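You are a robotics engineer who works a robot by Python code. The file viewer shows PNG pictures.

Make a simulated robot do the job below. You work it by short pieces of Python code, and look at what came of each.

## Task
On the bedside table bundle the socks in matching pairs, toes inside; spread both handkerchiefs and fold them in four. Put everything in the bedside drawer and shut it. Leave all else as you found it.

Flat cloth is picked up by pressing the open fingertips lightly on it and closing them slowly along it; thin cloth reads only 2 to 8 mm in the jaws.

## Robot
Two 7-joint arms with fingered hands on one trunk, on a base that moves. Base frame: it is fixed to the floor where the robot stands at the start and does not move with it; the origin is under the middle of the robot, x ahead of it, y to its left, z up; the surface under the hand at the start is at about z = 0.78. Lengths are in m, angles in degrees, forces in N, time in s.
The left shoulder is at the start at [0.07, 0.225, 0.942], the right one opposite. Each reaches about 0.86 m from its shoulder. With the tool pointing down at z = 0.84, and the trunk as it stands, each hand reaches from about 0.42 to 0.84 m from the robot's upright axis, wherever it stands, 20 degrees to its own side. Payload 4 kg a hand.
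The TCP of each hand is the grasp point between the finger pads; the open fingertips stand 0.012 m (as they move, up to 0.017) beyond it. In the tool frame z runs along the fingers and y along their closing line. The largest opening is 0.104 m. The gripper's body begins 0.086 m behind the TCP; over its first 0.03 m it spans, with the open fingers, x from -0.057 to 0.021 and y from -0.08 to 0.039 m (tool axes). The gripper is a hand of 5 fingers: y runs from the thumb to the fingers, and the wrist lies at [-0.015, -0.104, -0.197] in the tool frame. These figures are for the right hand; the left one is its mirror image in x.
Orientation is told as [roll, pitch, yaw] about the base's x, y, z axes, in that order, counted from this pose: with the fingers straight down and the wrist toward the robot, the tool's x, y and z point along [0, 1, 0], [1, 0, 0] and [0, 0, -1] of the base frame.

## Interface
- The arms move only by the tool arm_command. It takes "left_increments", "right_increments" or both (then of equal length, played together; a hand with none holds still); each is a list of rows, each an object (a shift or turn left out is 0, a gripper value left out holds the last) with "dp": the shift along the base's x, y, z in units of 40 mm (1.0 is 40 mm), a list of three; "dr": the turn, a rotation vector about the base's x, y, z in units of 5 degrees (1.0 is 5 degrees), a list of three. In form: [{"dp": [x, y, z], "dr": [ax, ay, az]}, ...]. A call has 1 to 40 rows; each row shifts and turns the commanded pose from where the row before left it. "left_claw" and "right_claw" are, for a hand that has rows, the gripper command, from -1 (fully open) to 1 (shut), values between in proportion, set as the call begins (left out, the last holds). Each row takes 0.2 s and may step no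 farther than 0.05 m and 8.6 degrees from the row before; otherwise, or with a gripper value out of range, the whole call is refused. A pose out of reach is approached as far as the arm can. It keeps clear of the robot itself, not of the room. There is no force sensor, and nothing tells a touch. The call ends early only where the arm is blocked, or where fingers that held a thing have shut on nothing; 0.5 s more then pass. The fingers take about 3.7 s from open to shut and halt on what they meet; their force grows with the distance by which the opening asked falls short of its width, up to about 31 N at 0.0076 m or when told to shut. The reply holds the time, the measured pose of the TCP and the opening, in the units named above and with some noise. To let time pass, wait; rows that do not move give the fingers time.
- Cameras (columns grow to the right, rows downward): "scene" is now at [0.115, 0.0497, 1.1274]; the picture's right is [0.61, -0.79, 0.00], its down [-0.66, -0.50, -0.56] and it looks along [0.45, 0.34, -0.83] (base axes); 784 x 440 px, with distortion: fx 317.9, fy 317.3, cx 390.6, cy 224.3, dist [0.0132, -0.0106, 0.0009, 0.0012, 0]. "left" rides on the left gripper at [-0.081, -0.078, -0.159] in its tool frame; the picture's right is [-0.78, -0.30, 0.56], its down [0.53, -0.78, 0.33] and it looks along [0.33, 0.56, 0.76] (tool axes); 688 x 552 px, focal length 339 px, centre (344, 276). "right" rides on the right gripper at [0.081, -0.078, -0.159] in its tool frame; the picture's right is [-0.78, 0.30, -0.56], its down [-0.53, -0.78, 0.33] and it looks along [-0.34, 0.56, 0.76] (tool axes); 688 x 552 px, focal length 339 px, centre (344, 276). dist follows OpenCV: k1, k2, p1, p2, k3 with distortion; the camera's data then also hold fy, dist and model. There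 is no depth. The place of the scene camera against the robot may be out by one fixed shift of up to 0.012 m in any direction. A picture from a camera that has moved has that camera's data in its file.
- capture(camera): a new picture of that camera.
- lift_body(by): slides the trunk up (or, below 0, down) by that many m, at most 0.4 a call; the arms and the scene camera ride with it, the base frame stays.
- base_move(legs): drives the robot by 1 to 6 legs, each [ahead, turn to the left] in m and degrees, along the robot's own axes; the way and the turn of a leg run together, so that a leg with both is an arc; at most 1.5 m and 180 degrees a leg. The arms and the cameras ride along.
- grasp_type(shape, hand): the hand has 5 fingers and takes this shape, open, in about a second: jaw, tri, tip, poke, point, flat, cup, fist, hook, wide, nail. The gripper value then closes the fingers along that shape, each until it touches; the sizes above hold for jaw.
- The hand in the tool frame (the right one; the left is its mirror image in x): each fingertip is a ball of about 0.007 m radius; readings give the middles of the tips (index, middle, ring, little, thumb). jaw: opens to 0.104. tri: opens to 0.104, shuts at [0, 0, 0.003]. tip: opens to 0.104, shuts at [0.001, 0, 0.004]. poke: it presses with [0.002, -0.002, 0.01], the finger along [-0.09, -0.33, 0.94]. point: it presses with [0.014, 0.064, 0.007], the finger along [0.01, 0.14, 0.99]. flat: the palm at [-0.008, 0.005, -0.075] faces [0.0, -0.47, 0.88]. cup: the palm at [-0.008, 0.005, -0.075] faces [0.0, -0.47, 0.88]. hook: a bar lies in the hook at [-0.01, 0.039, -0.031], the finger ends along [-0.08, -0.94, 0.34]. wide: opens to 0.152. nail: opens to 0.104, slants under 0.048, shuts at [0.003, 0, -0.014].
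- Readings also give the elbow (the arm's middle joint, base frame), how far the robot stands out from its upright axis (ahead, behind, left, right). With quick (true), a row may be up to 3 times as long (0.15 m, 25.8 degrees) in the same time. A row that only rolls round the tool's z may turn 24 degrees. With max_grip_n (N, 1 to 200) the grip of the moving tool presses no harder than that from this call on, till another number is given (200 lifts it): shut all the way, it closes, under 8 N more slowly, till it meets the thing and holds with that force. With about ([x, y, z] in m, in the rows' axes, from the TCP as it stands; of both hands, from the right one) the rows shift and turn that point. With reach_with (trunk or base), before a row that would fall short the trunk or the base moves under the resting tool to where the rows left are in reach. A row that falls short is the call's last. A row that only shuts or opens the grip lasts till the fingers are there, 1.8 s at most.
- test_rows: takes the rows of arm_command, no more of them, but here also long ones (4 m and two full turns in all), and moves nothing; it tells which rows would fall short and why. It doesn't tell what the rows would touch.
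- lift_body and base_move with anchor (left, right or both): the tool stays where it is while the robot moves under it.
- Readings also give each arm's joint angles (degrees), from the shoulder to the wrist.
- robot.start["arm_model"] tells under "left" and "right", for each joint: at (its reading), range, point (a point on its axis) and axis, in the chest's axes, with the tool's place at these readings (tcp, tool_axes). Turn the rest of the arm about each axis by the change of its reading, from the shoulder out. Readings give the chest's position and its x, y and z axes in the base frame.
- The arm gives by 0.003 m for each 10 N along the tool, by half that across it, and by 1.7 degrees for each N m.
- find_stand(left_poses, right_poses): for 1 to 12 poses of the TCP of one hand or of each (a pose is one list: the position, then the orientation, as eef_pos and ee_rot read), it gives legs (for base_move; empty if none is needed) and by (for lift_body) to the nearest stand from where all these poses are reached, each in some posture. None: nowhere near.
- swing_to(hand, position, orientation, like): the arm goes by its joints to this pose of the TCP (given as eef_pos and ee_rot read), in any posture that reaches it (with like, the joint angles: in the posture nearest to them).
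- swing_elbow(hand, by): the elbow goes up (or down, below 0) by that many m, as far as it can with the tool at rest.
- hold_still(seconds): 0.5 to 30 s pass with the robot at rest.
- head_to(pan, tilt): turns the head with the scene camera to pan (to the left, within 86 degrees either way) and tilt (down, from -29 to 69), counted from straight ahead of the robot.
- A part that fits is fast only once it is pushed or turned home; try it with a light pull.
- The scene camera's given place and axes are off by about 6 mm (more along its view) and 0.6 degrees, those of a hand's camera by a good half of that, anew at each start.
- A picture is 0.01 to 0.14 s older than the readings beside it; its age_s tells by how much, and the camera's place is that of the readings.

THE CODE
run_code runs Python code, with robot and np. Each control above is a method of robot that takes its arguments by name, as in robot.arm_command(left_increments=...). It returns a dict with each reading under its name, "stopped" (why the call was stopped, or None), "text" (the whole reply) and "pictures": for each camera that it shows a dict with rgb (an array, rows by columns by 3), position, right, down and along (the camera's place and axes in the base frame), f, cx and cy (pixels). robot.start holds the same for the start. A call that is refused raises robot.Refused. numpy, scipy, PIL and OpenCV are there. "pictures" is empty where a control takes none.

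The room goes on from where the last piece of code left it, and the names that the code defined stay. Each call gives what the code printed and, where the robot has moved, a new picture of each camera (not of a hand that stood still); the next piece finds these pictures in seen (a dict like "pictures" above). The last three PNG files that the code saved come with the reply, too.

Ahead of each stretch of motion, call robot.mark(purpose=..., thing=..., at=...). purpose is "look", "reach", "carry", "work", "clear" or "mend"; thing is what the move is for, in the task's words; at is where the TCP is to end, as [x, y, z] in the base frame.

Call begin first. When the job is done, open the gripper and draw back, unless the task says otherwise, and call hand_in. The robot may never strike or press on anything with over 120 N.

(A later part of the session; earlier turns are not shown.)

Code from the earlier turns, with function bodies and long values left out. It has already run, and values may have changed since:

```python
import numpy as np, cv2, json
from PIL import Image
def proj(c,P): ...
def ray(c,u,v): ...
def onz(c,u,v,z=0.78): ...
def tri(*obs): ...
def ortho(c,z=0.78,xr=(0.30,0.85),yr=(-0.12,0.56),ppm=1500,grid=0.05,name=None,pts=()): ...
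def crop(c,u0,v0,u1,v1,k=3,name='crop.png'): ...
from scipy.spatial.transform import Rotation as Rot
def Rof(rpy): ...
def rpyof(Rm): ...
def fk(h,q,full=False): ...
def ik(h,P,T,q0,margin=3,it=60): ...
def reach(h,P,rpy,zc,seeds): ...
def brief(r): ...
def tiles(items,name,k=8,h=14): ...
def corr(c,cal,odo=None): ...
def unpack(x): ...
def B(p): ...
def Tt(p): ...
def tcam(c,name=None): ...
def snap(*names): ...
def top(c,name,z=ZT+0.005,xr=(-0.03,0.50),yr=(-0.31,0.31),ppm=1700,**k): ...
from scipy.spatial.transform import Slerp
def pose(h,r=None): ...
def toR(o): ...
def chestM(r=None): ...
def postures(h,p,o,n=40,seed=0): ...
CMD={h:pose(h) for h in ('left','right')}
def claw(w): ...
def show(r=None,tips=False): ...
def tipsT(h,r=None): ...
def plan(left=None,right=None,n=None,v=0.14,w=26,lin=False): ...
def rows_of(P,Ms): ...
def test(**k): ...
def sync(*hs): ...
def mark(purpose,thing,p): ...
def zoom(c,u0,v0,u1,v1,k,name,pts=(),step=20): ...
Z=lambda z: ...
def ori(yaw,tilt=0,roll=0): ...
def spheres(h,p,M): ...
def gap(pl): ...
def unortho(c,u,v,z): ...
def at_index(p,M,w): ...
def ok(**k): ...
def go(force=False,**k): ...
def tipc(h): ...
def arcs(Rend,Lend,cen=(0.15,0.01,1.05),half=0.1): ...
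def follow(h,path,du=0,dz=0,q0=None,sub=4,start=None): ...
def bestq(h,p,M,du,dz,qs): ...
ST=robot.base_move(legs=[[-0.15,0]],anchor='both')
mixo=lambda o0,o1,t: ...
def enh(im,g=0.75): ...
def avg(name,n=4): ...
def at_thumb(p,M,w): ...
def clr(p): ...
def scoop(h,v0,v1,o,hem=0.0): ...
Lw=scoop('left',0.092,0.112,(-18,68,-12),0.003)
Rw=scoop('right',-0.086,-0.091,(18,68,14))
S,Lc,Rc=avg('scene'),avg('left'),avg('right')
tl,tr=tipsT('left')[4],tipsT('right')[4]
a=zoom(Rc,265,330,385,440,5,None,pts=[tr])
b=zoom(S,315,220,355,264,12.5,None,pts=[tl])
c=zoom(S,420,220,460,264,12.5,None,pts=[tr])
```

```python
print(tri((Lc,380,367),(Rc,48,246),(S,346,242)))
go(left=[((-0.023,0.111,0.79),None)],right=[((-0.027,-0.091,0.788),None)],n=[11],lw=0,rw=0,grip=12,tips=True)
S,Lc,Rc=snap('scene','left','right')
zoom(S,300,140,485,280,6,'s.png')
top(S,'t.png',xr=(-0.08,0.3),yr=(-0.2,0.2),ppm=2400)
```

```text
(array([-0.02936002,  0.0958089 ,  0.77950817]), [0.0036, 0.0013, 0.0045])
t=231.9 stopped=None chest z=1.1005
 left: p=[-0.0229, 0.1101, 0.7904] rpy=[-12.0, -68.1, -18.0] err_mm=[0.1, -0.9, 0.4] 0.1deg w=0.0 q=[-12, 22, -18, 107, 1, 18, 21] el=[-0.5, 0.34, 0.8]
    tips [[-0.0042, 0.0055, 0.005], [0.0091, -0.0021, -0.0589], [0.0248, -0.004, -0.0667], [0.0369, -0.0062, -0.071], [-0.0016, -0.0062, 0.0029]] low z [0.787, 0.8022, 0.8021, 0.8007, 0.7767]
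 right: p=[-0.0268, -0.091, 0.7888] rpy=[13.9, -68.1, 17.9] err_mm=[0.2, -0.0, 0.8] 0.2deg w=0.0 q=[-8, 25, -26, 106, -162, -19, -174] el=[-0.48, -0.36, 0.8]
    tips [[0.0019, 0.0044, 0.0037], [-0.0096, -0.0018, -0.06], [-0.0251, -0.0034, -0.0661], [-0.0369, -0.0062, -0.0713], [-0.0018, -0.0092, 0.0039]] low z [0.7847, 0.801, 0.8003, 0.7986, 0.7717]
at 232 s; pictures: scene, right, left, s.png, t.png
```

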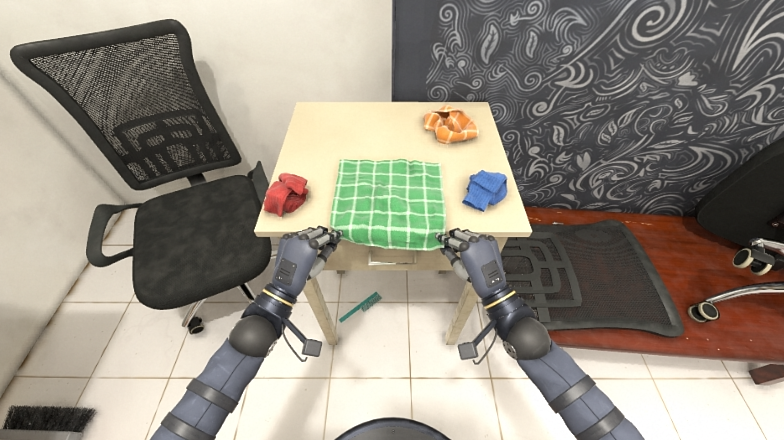

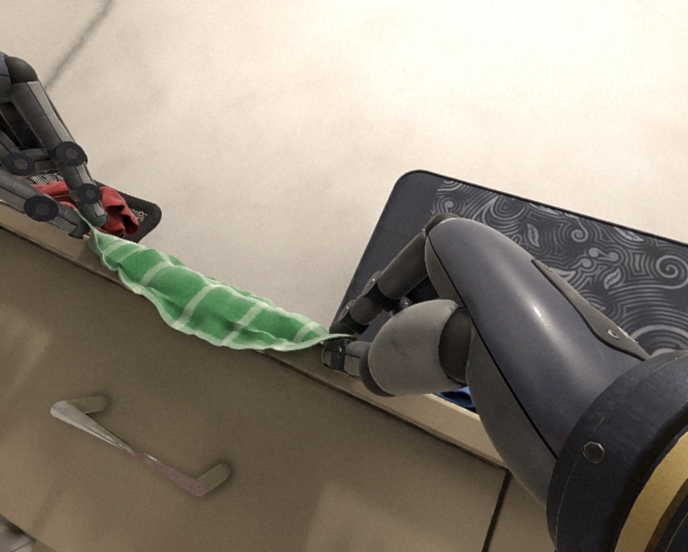

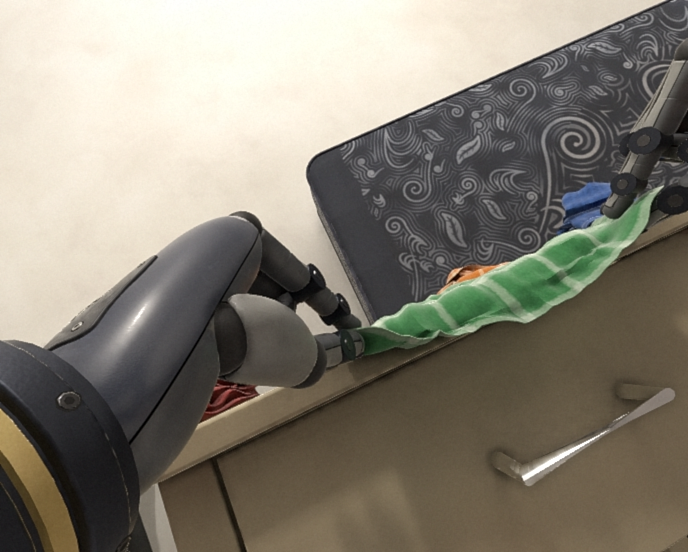

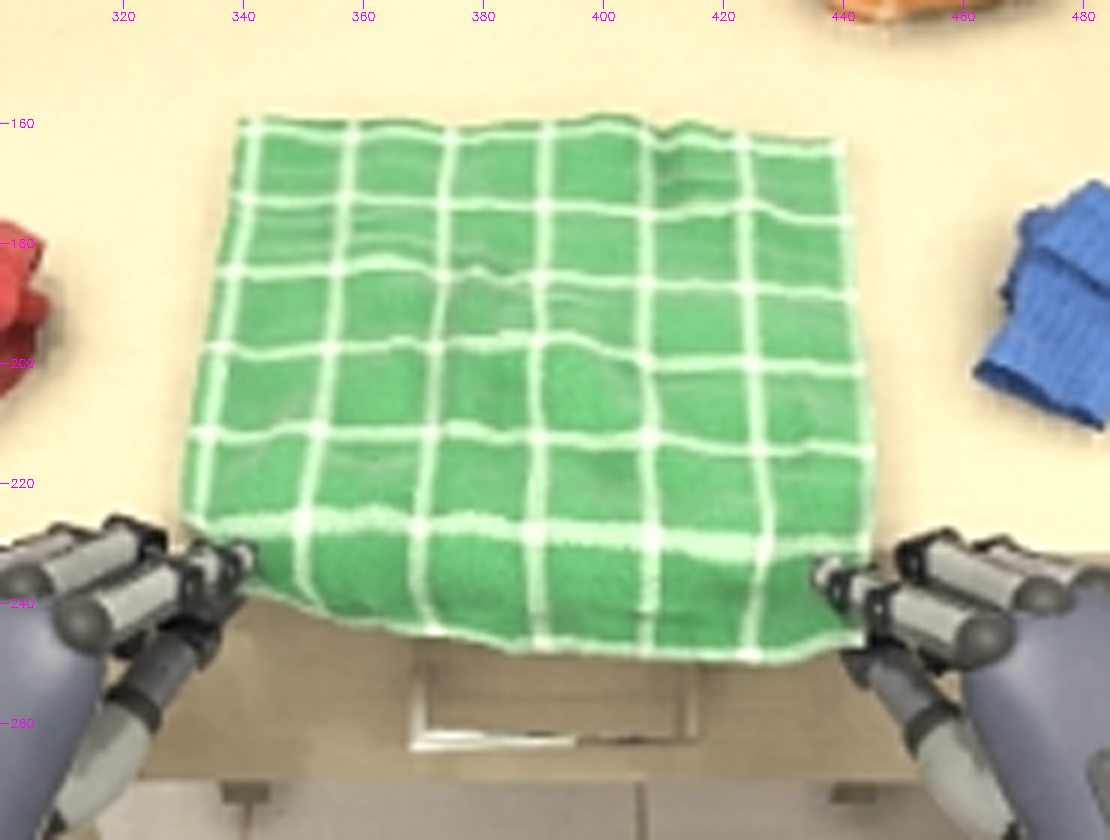

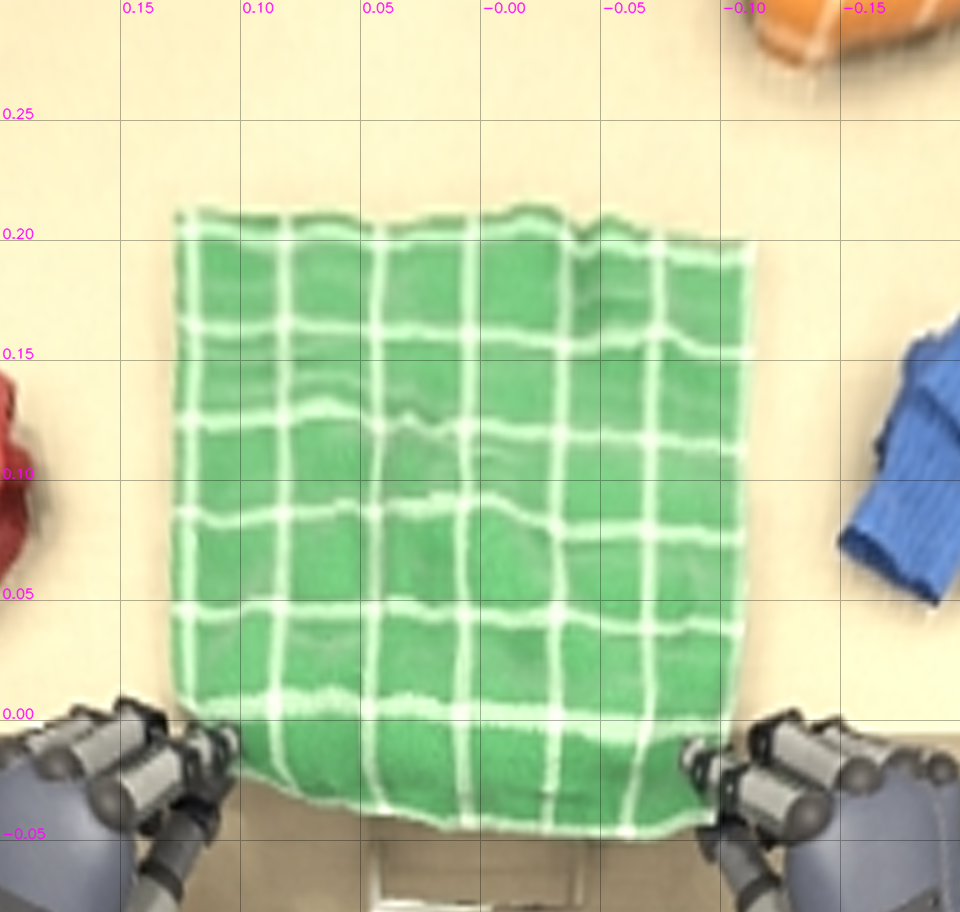

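```python
a=zoom(Lc,305,290,425,400,5,None);b=zoom(Rc,30,170,150,280,5,None)
Image.fromarray(enh(np.hstack([a,b]))).save('l.png')
def foldpath(h,v0,v1,uend,o0,o1,u0):
    T=[(0.0,0.0,0.812,0.15),(0.28,0.28,0.853,0.4),(0.55,0.55,0.872,0.65),(0.85,0.85,0.842,0.9),(1,1,0.802,1)]
    return [((u0+0.012+(uend-u0-0.012)*a,v0+(v1-v0)*b,z),mixo(o0,o1,t)) for a,b,z,t in T]
for ol,orr in [((-15,0,-10),(15,0,10)),((-10,5,-15),(10,5,15)),((-10,10,-10),(10,10,10)),((-15,-5,-15),(15,-5,15))]:
    Lw=foldpath('left',0.111,0.11,0.195,(-18,68,-12),ol,-0.023);Rw=foldpath('right',-0.091,-0.096,0.177,(18,68,14),orr,-0.027)
    print(ol,orr,ok(left=Lw,right=Rw,n=[3,4,4,4,5]))
```

```text
(-15, 0, -10) (15, 0, 10) (True, 'every row is in reach', np.float64(0.086))
(-10, 5, -15) (10, 5, 15) (True, 'every row is in reach', np.float64(0.106))
(-10, 10, -10) (10, 10, 10) (True, 'every row is in reach', np.float64(0.08))
(-15, -5, -15) (15, -5, 15) (True, 'every row is in reach', np.float64(0.108))
at 232 s; pictures: scene, l.png
```

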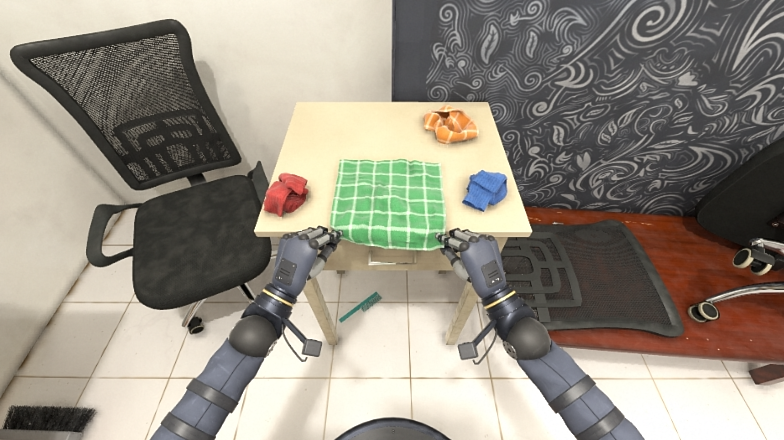

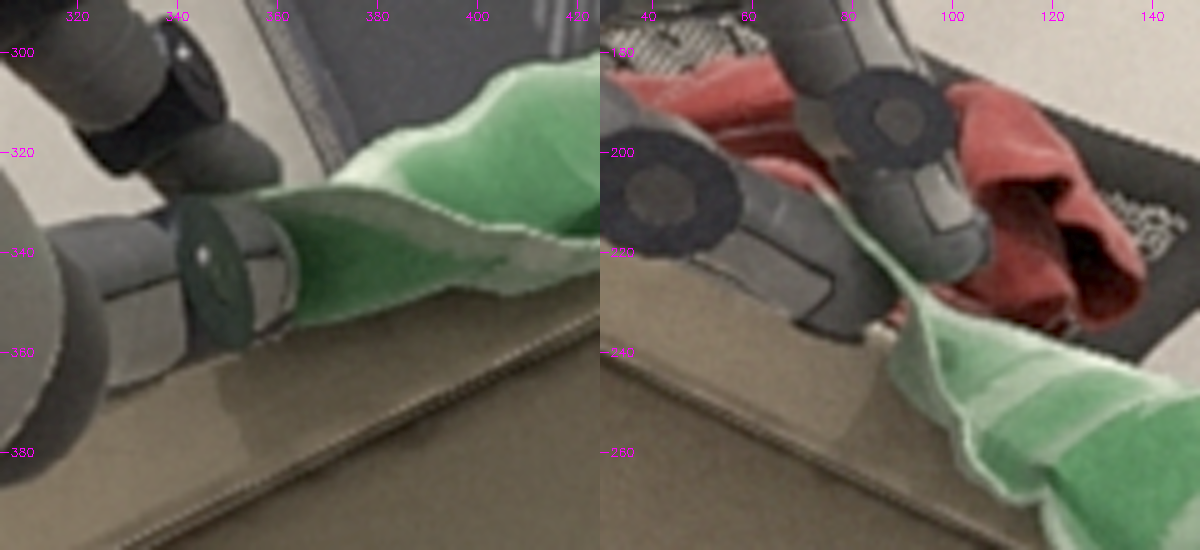

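```python
for t in (-14,-10,-5):
    Lw=foldpath('left',0.111,0.11,0.197,(-18,68,-12),(-15,t,-15),-0.023);Rw=foldpath('right',-0.091,-0.098,0.176,(18,68,14),(15,t,15),-0.027)
    r=ok(left=Lw,right=Rw,n=[3,4,4,4,5]); print(t,r)
    if r[0]: break
mark('work','green handkerchief: first fold',Rw[-1][0])
go(left=Lw,right=Rw,n=[3,4,4,4,5],tips=True)
S,Lc,Rc=snap('scene','left','right')
top(S,'t.png',xr=(-0.03,0.3),yr=(-0.2,0.2),ppm=2400)
```

```text
-14 (True, 'every row is in reach', np.float64(0.094))
t=236.4 stopped=None chest z=1.0999
 left: p=[0.1965, 0.1092, 0.8028] rpy=[-15.0, 13.9, -15.2] err_mm=[-0.5, -0.8, 0.8] 0.3deg w=0.0 q=[68, 9, -42, 37, 54, -72, 6] el=[-0.14, 0.26, 0.99]
    tips [[-0.0036, 0.0048, 0.0037], [0.0091, -0.0021, -0.0589], [0.0248, -0.004, -0.0667], [0.0369, -0.0062, -0.071], [0.0028, -0.003, 0.0014]] low z [0.7921, 0.8492, 0.8531, 0.8546, 0.7945]
 right: p=[0.1762, -0.0984, 0.8032] rpy=[14.9, 14.0, 14.9] err_mm=[0.2, -0.4, 1.2] 0.1deg w=0.0 q=[66, 11, -46, 47, -125, 73, -167] el=[-0.15, -0.28, 0.98]
    tips [[0.001, 0.0048, 0.0041], [-0.0096, -0.0018, -0.06], [-0.0251, -0.0034, -0.0661], [-0.0369, -0.0062, -0.0713], [-0.0018, -0.0092, 0.0039]] low z [0.7914, 0.8505, 0.8527, 0.8553, 0.7943]
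at 236 s; pictures: scene, right, left, t.png
```

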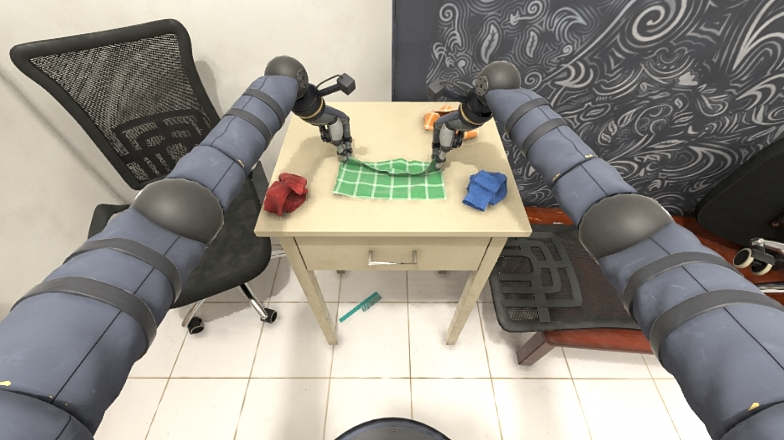

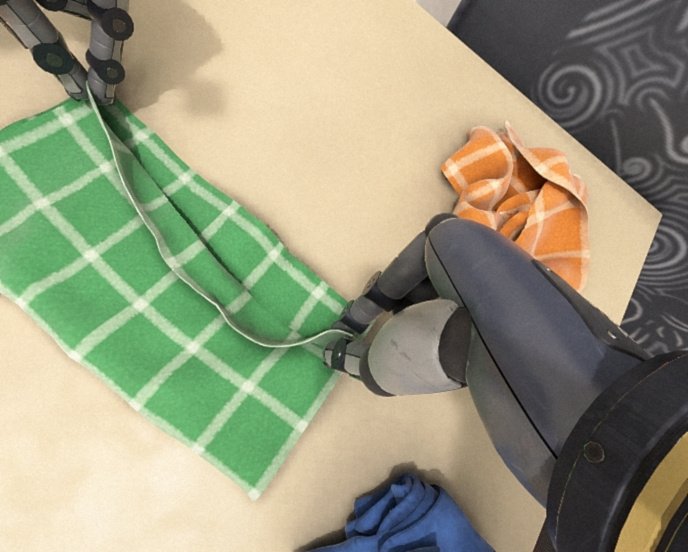

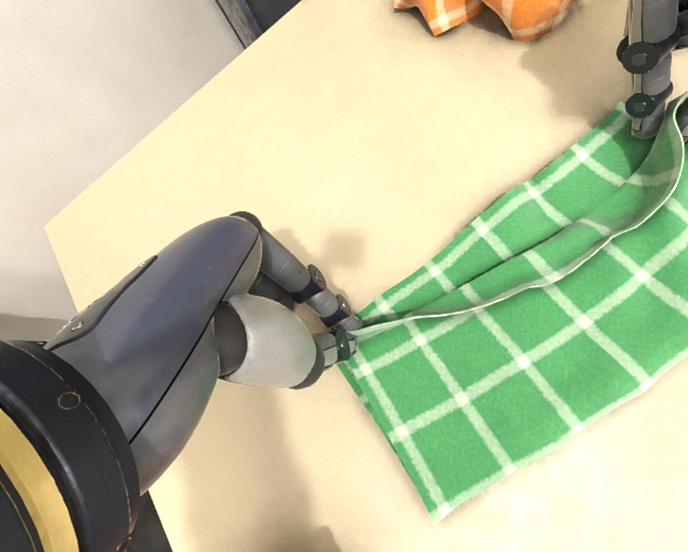

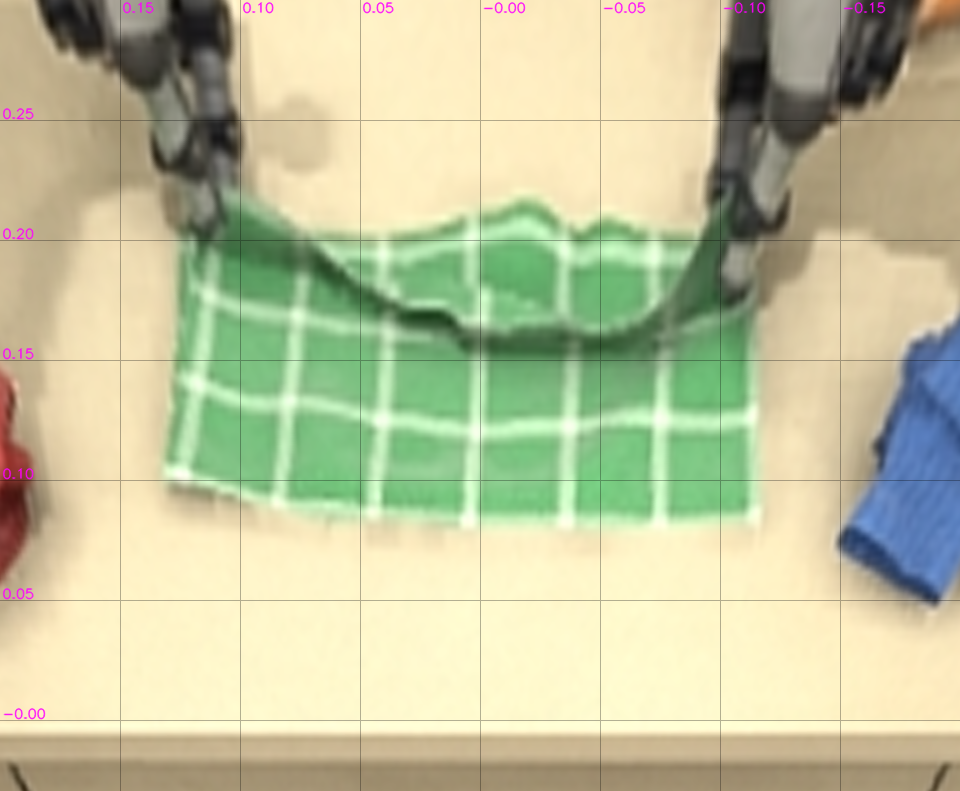

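```python
zoom(Lc,330,80,688,400,3,'l.png');zoom(Rc,40,70,390,400,3,'r.png');zoom(S,320,135,460,210,7,'s.png')
```

```text
at 236 s; pictures: l.png, r.png, s.png
```

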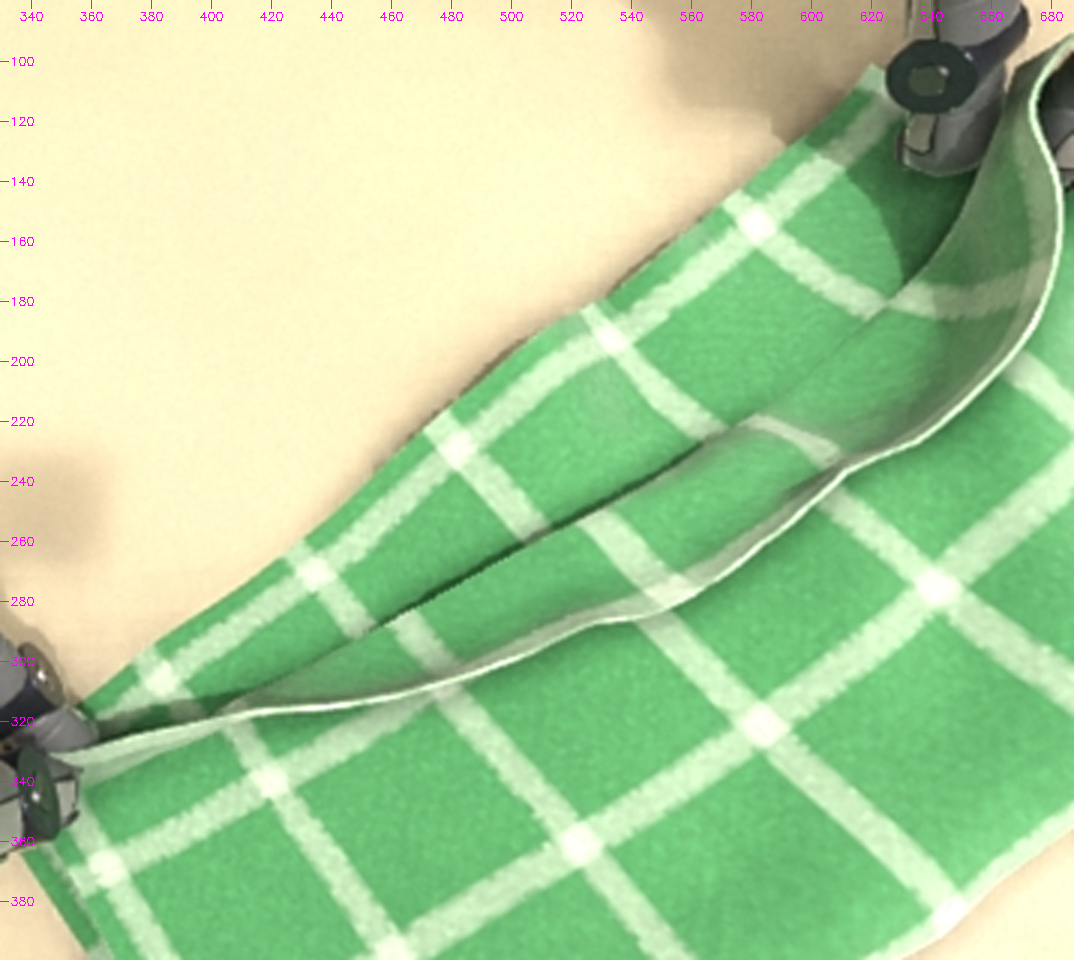

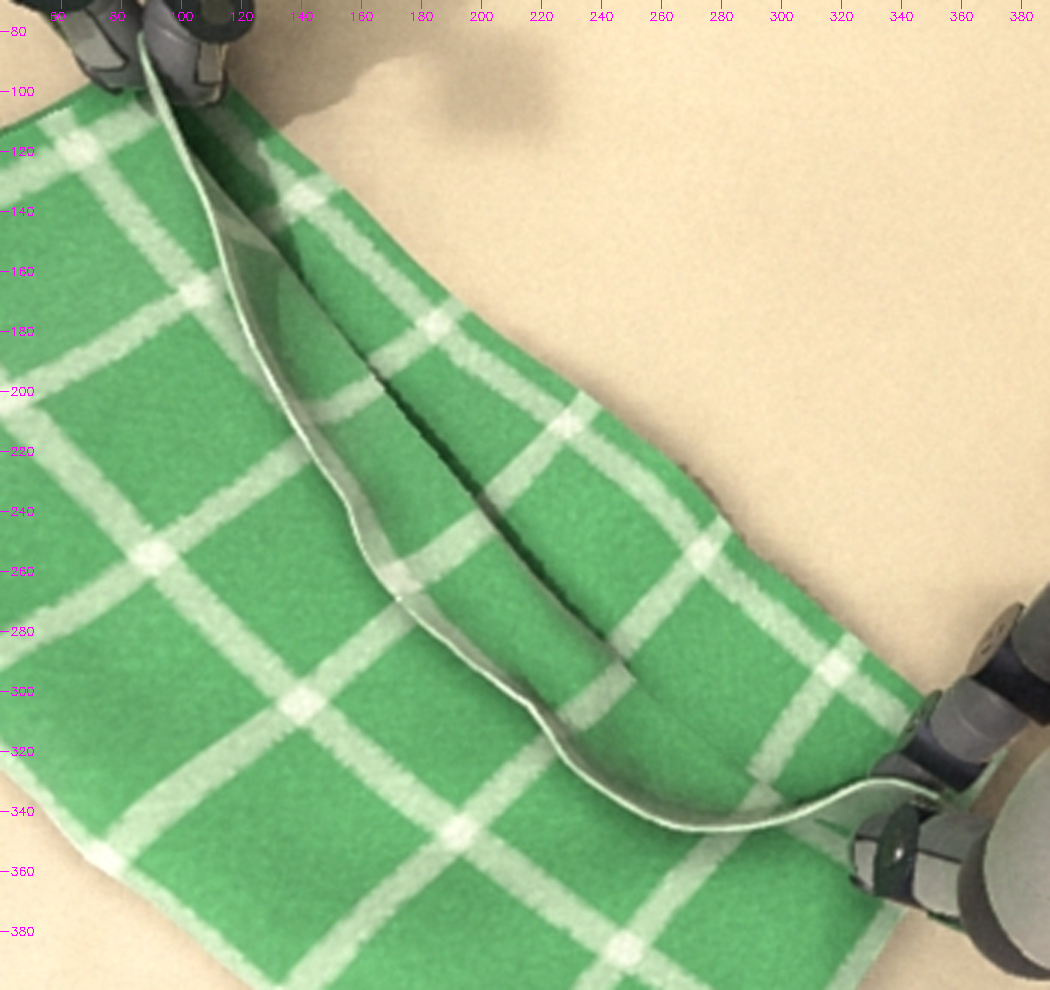

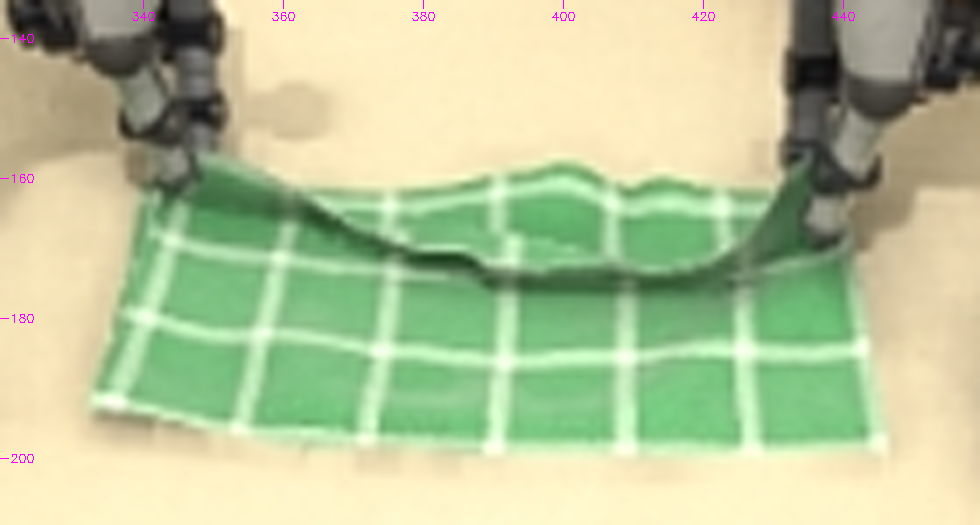

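```python
for o in [(0,-22,22),(0,-18,20),(5,-18,20),(5,-14,20),(0,-14,18)]:
    Lw=[((0.196,0.115,0.803),ori(-o[0],o[1],-o[2]))];Rw=[((0.184,-0.104,0.803),ori(*o))]
    r=ok(left=Lw,right=Rw,n=[4]);print(o,r)
    if r[0] and r[2]>0.03: break
go(left=Lw,right=Rw,n=[4],tips=True)
S=snap('scene');top(S,'t.png',xr=(-0.03,0.3),yr=(-0.2,0.2),ppm=2400)
```

```text
(0, -22, 22) (True, 'every row is in reach', np.float64(0.094))
t=237.6 stopped=None chest z=1.0998
 left: p=[0.1961, 0.1144, 0.8037] rpy=[-21.9, 22.2, -0.0] err_mm=[0.1, -0.6, 0.7] 0.2deg w=0.0 q=[70, 8, -40, 32, 54, -74, 22] el=[-0.14, 0.26, 1.0]
    tips [[-0.0036, 0.0048, 0.0037], [0.0091, -0.0021, -0.0589], [0.0248, -0.004, -0.0667], [0.0369, -0.0062, -0.071], [0.0028, -0.003, 0.0014]] low z [0.793, 0.8449, 0.8469, 0.8473, 0.7957]
 right: p=[0.184, -0.1045, 0.804] rpy=[21.9, 21.7, 0.1] err_mm=[-0.0, -0.5, 1.0] 0.3deg w=0.0 q=[68, 10, -46, 39, -122, 74, -153] el=[-0.15, -0.27, 0.99]
    tips [[0.001, 0.0048, 0.0041], [-0.0096, -0.0018, -0.06], [-0.0251, -0.0034, -0.0661], [-0.0369, -0.0062, -0.0713], [-0.0018, -0.0092, 0.0039]] low z [0.792, 0.8461, 0.8465, 0.848, 0.7964]
at 238 s; pictures: scene, right, left, t.png
```

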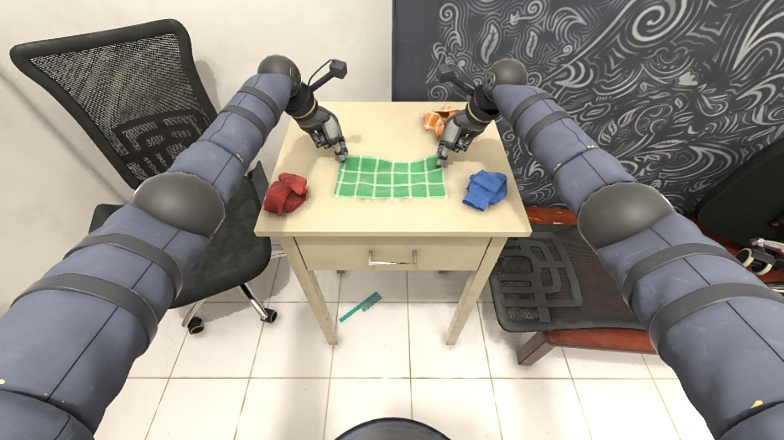

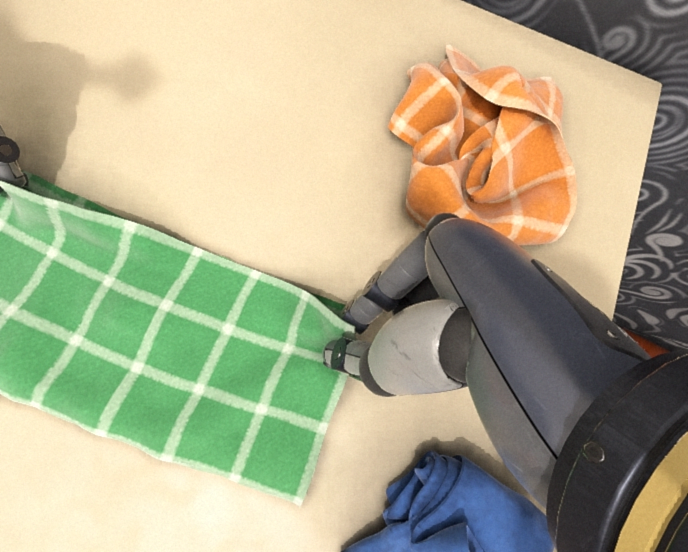

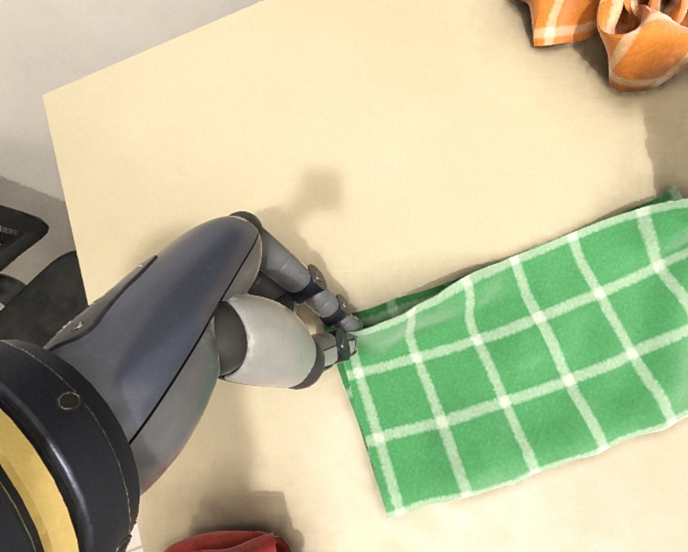

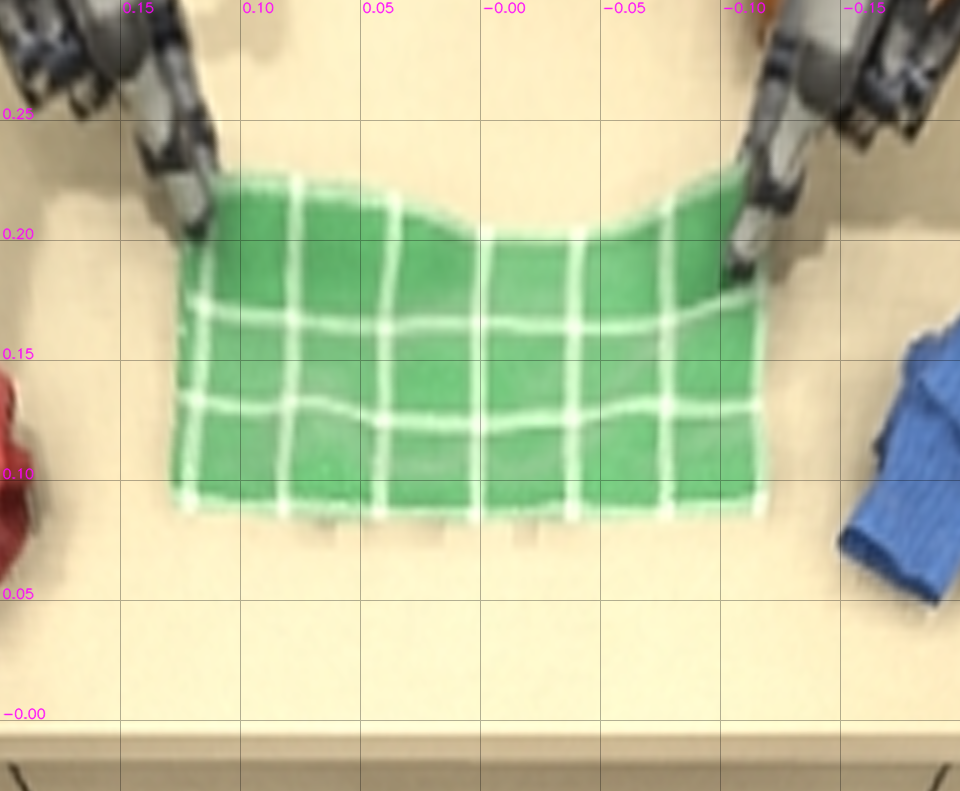

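```python
Lw=[((0.2,0.117,0.808),ori(0,-14,-22)),((0.206,0.123,0.814),ori(0,-10,-22)),((0.19,0.135,0.84),ori(-5,-10,-20))]
Rw=[((0.19,-0.106,0.808),ori(0,-14,22)),((0.2,-0.112,0.814),ori(0,-10,22)),((0.19,-0.122,0.84),ori(5,-10,20))]
mark('clear','green handkerchief',Rw[-1][0])
go(left=Lw,right=Rw,n=[5,4,3],lw=0.055,rw=0.055,grip=200,tips=True)
S,Lc,Rc=snap('scene','left','right')
top(S,'t.png',xr=(-0.03,0.3),yr=(-0.2,0.2),ppm=2400)
```

```text
t=240.5 stopped=None chest z=1.0997
 left: p=[0.1894, 0.1348, 0.84] rpy=[-20.1, 10.0, -5.0] err_mm=[-0.6, -0.2, -0.0] 0.1deg w=0.0556 q=[62, 18, -39, 57, 52, -74, 23] el=[-0.16, 0.31, 0.97]
    tips [[0.0001, 0.0347, 0.0037], [0.009, -0.0042, -0.0466], [0.0253, -0.0074, -0.0551], [0.036, -0.0079, -0.0616], [-0.0002, -0.0361, 0.002]] low z [0.8235, 0.8738, 0.8767, 0.8792, 0.8375]
 right: p=[0.1899, -0.1231, 0.8409] rpy=[20.1, 9.8, 5.1] err_mm=[-0.1, -1.1, 0.9] 0.2deg w=0.0553 q=[66, 18, -46, 56, -123, 71, -154] el=[-0.16, -0.32, 0.98]
    tips [[0.0001, 0.0347, 0.0031], [-0.0091, -0.0049, -0.0474], [-0.0257, -0.0072, -0.0547], [-0.036, -0.0079, -0.0622], [0.0, -0.0361, 0.0028]] low z [0.8252, 0.8755, 0.877, 0.8806, 0.8375]
at 240 s; pictures: scene, right, left, t.png
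```

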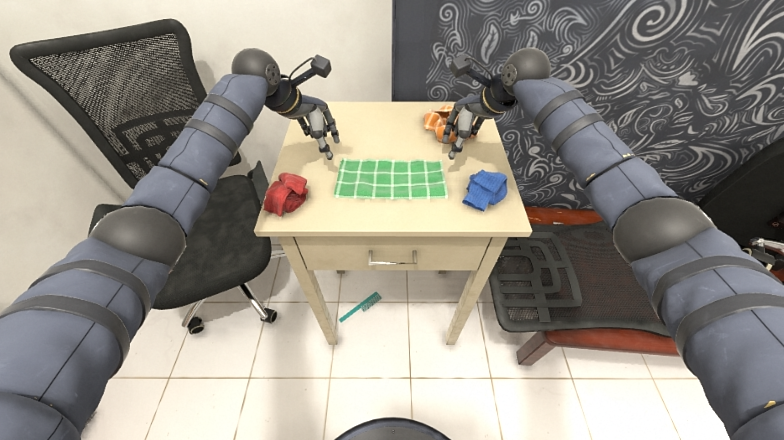

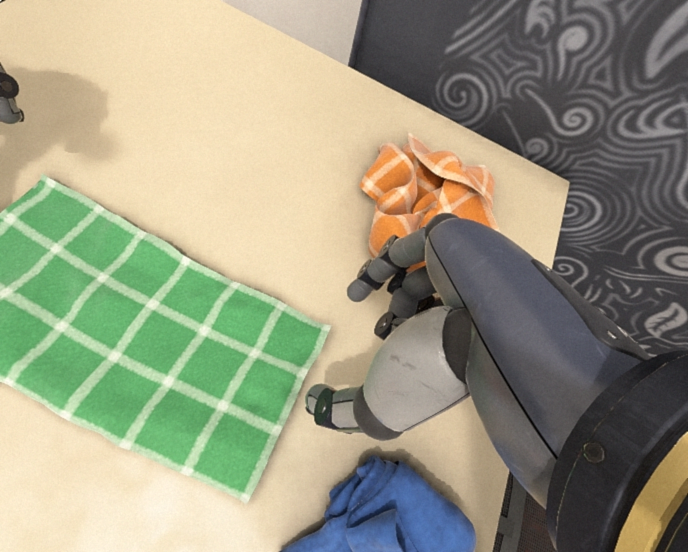

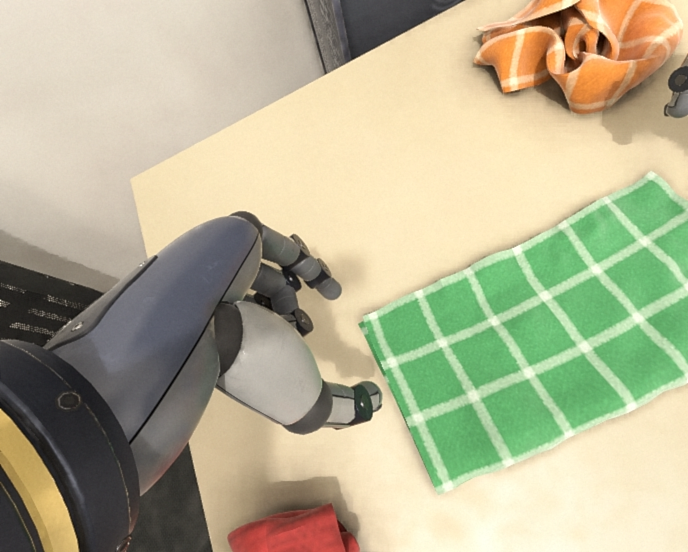

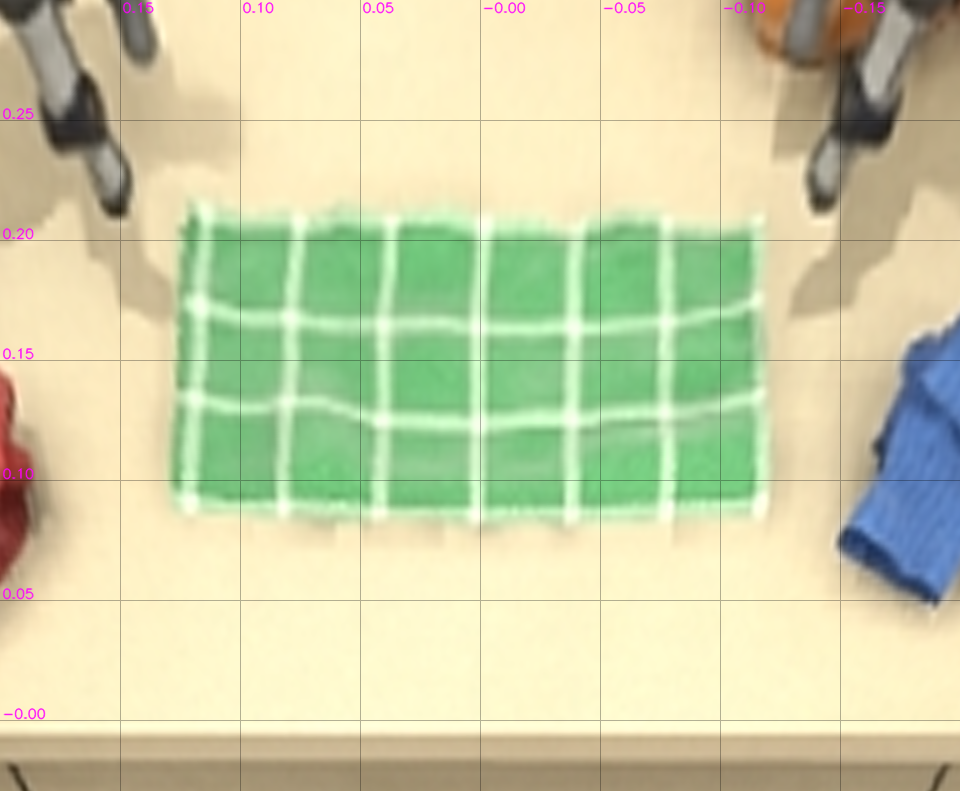

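```python
print(tri((Lc,360,322),(Rc,47,178)),tri((Lc,652,172),(Rc,331,326)),onz(Lc,440,492,0.788),onz(Rc,247,501,0.788))
def turnpath(c0,c1,ang,rel,o0,o1,z,w=0.0555,m=6):
    out=[]
    for t in np.linspace(0,1,m+1):
        a=np.radians(ang*t); Rm=np.array([[np.cos(a),-np.sin(a)],[np.sin(a),np.cos(a)]])
        xy=np.array(c0)*(1-t)+np.array(c1)*t+Rm@np.array(rel); M=mixo(o0,o1,t)
        out.append((at_index((*xy,z),M,w),M))
    return out
c0=(0.147,0.004);c1=(0.096,0.008)
for ol1,or1 in [((-50,-13,-20),(20,-13,20)),((-40,-13,-25),(15,-13,25)),((-55,-13,-30),(25,-13,25))]:
    TL=turnpath(c0,c1,-90,(0.036,0.098),(-15,-13,-20),ol1,0.7895);TR=turnpath(c0,c1,-90,(-0.034,-0.09),(10,-13,20),or1,0.7895)
    Lw=[(TL[0][0]+Z(0.012),TL[0][1])]+TL; Rw=[(TR[0][0]+Z(0.012),TR[0][1])]+TR
    print(ol1,or1,ok(left=Lw,right=Rw,n=[5,3]+[3]*6))
```

```text
(array([0.21168259, 0.12609605, 0.7776481 ]), [0.0004, 0.0004]) (array([ 0.2087827 , -0.11569704,  0.78389161]), [0.0001, 0.0001]) [0.09288727 0.12843671 0.788     ] [ 0.09064681 -0.11674173  0.788     ]
(-50, -13, -20) (20, -13, 20) (False, 'left hand would fall short: row 17, 18, 19, 20, 21, 23 (row 17: the arm is stretched; short by 0.003 m and 1.0 degrees; no clear posture reaches the last pose from here; it does with the base 0.1 m ahead and 0.0 to the left; it does with the tool turned by [-3.0, -30.0, 2.0] degrees about the base axes; with reach_with the robot looks for a place from which the rows are in reach)', np.float64(0.076))
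(-40, -13, -25) (15, -13, 25) (False, 'left hand would fall short: row 19, 20, 21, 23 (row 19: the arm is stretched; short by 0.006 m and 1.0 degrees; no clear posture reaches the last pose from here; it does with the base 0.1 m ahead and 0.0 to the left; it does with the tool turned by [3.0, -30.0, 4.0] degrees about the base axes; with reach_with the robot looks for a place from which the rows are in reach)', np.float64(0.074))
(-55, -13, -30) (25, -13, 25) (False, 'left hand would fall short: row 16, 17, 18, 19, 20, 21, 22, 23, 24, 26 (row 16: the arm is stretched; short by 0.007 m and 2.0 degrees; no clear posture reaches the last pose from here; it does with the base 0.1 m ahead and 0.0 to the left and the trunk moved by -0.15; with reach_with the robot looks for a place from which the rows are in reach)', np.float64(0.085))
at 240 s; pictures: scene
```

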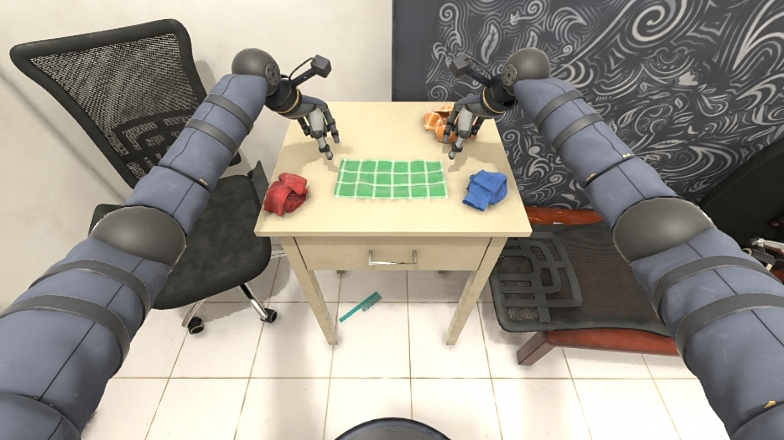

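```python
def turnpath(c0,c1,ang,rel,o0,o1,z,w=0.0555,m=6):
    out=[]
    for t in np.linspace(0,1,m+1):
        a=np.radians(ang*t); Rm=np.array([[np.cos(a),-np.sin(a)],[np.sin(a),np.cos(a)]]); s=1-(1-t)**1.5
        xy=np.array(c0)*(1-s)+np.array(c1)*s+Rm@np.array(rel); M=mixo(o0,o1,t)
        out.append((at_index((*xy,z),M,w),M))
    return out
for ol1,or1 in [((-25,-9,-28),(15,-12,25)),((-20,-8,-32),(15,-12,25)),((-35,-7,-25),(15,-12,25))]:
    TL=turnpath(c0,c1,-90,(0.036,0.096),(-12,-9,-22),ol1,0.7895);TR=turnpath(c0,c1,-90,(-0.034,-0.09),(10,-12,20),or1,0.7895)
    Lw=[(TL[0][0]+Z(0.012),TL[0][1])]+TL; Rw=[(TR[0][0]+Z(0.012),TR[0][1])]+TR
    r=ok(left=Lw,right=Rw,n=[5,3]+[3]*6);print(ol1,or1,r)
    if r[0]: break
print(np.round([p for p,M in TL],3),np.round([p for p,M in TR],3))
```

```text
(-25, -9, -28) (15, -12, 25) (True, 'every row is in reach', np.float64(0.058))
[[ 0.15   0.108  0.799]
 [ 0.162  0.098  0.799]
 [ 0.171  0.082  0.799]
 [ 0.176  0.061  0.799]
 [ 0.176  0.038  0.798]
 [ 0.171  0.013  0.798]
 [ 0.162 -0.012  0.798]] [[ 0.081 -0.093  0.8  ]
 [ 0.046 -0.081  0.8  ]
 [ 0.017 -0.063  0.8  ]
 [-0.006 -0.042  0.8  ]
 [-0.021 -0.018  0.8  ]
 [-0.028  0.008  0.8  ]
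 [-0.026  0.032  0.8  ]]
at 240 s; pictures: scene
```

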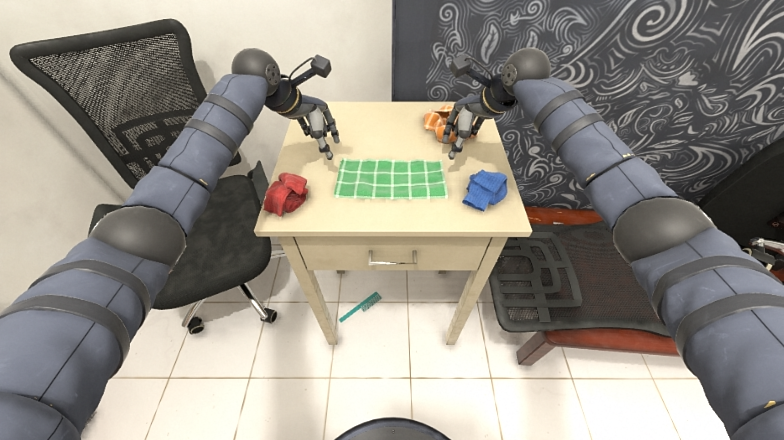

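```python
mark('work','green handkerchief: turn it for the second fold',TR[-1][0])
go(left=Lw[:2],right=Rw[:2],n=[5,3],tips=True)
```

```text
t=242.6 stopped=None chest z=1.1004
 left: p=[0.1504, 0.1085, 0.7988] rpy=[-22.0, 9.1, -11.9] err_mm=[0.1, -0.0, 0.2] 0.1deg w=0.0556 q=[55, 21, -40, 66, 56, -71, 22] el=[-0.19, 0.33, 0.93]
    tips [[0.0001, 0.0347, 0.0037], [0.009, -0.0042, -0.0466], [0.0253, -0.0074, -0.0551], [0.036, -0.0079, -0.0616], [-0.0002, -0.0361, 0.002]] low z [0.7829, 0.8318, 0.8341, 0.8361, 0.7958]
 right: p=[0.0804, -0.094, 0.8015] rpy=[19.8, 11.9, 9.7] err_mm=[-0.1, -0.9, 1.1] 0.4deg w=0.0553 q=[53, 28, -50, 85, -124, 74, -141] el=[-0.21, -0.37, 0.93]
    tips [[0.0001, 0.0347, 0.0031], [-0.0091, -0.0049, -0.0474], [-0.0257, -0.0072, -0.0547], [-0.036, -0.0079, -0.0622], [0.0, -0.0361, 0.0028]] low z [0.7845, 0.8361, 0.8378, 0.8415, 0.7994]
at 243 s; pictures: scene, right, left
```

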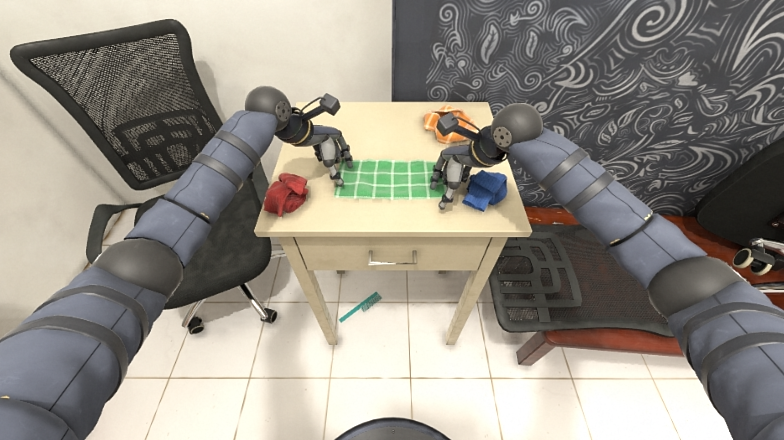

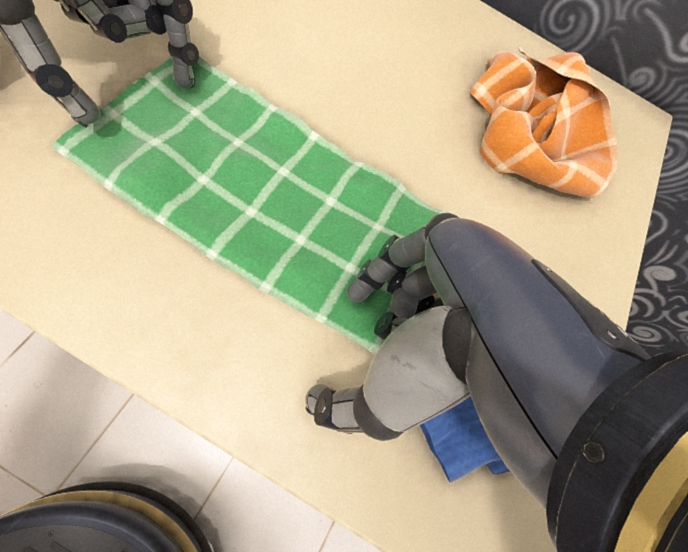

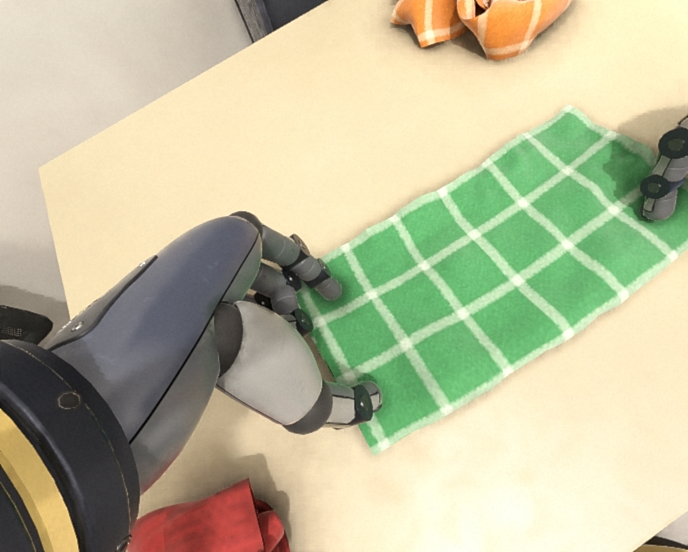

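```python
dl,dr=-0.0018,-0.003
go(left=[(TL[0][0]+Z(dl),None)],right=[(TR[0][0]+Z(dr),None)],n=[2],tips=True)
```

```text
t=243.6 stopped=None chest z=1.1005
 left: p=[0.1499, 0.1084, 0.7981] rpy=[-22.0, 9.0, -11.8] err_mm=[-0.4, -0.0, 1.3] 0.2deg w=0.0556 q=[55, 21, -40, 66, 56, -71, 21] el=[-0.19, 0.33, 0.93]
    tips [[0.0, 0.0334, 0.0052], [0.009, -0.0042, -0.0466], [0.0253, -0.0074, -0.0551], [0.036, -0.0079, -0.0616], [-0.0002, -0.0361, 0.002]] low z [0.7811, 0.8311, 0.8334, 0.8354, 0.795]
 right: p=[0.0812, -0.0943, 0.8] rpy=[20.0, 11.7, 10.1] err_mm=[0.7, -1.2, 2.6] 0.3deg w=0.0549 q=[53, 28, -50, 85, -124, 74, -141] el=[-0.21, -0.37, 0.93]
    tips [[0.0001, 0.0335, 0.0043], [-0.0091, -0.0049, -0.0474], [-0.0257, -0.0072, -0.0547], [-0.036, -0.0079, -0.0622], [0.0, -0.0361, 0.0028]] low z [0.7823, 0.8346, 0.8362, 0.8398, 0.7977]
at 244 s; pictures: scene
```

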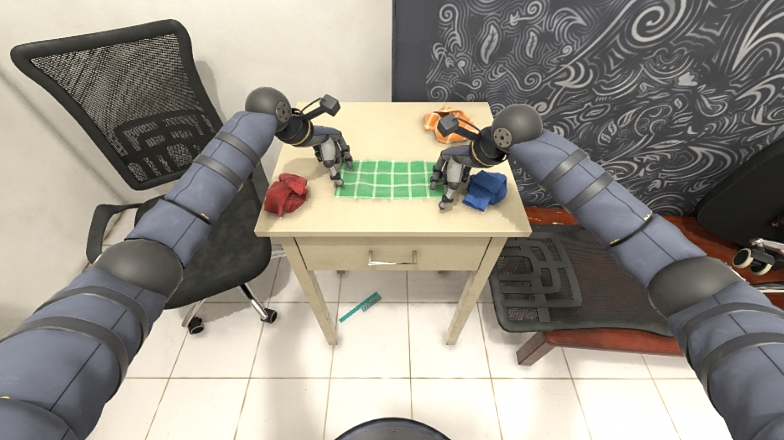

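```python
go(left=[(p+Z(dl),M) for p,M in TL[1:4]],right=[(p+Z(dr),M) for p,M in TR[1:4]],n=[3,3,3],tips=True)
S=snap('scene');top(S,'t.png',xr=(-0.06,0.3),yr=(-0.2,0.2),ppm=2400)
```

```text
t=245.8 stopped=None chest z=1.1004
 left: p=[0.1752, 0.0611, 0.798] rpy=[-25.1, 8.9, -18.7] err_mm=[-0.7, -0.2, 1.3] 0.3deg w=0.056 q=[61, 11, -40, 48, 60, -68, 9] el=[-0.16, 0.27, 0.96]
    tips [[0.0, 0.035, 0.0037], [0.009, -0.0042, -0.0466], [0.0253, -0.0074, -0.0551], [0.036, -0.0079, -0.0616], [-0.0002, -0.0361, 0.002]] low z [0.7823, 0.8296, 0.8308, 0.8322, 0.7949]
 right: p=[-0.0061, -0.0425, 0.7995] rpy=[22.4, 11.6, 12.2] err_mm=[-0.3, -0.8, 2.2] 0.5deg w=0.0546 q=[46, 30, -51, 104, -129, 77, -128] el=[-0.24, -0.38, 0.9]
    tips [[-0.0003, 0.034, 0.0031], [-0.0091, -0.0049, -0.0474], [-0.0257, -0.0072, -0.0547], [-0.036, -0.0079, -0.0622], [0.0, -0.0361, 0.0028]] low z [0.7827, 0.833, 0.8339, 0.837, 0.7972]
at 246 s; pictures: scene, right, left, t.png
```

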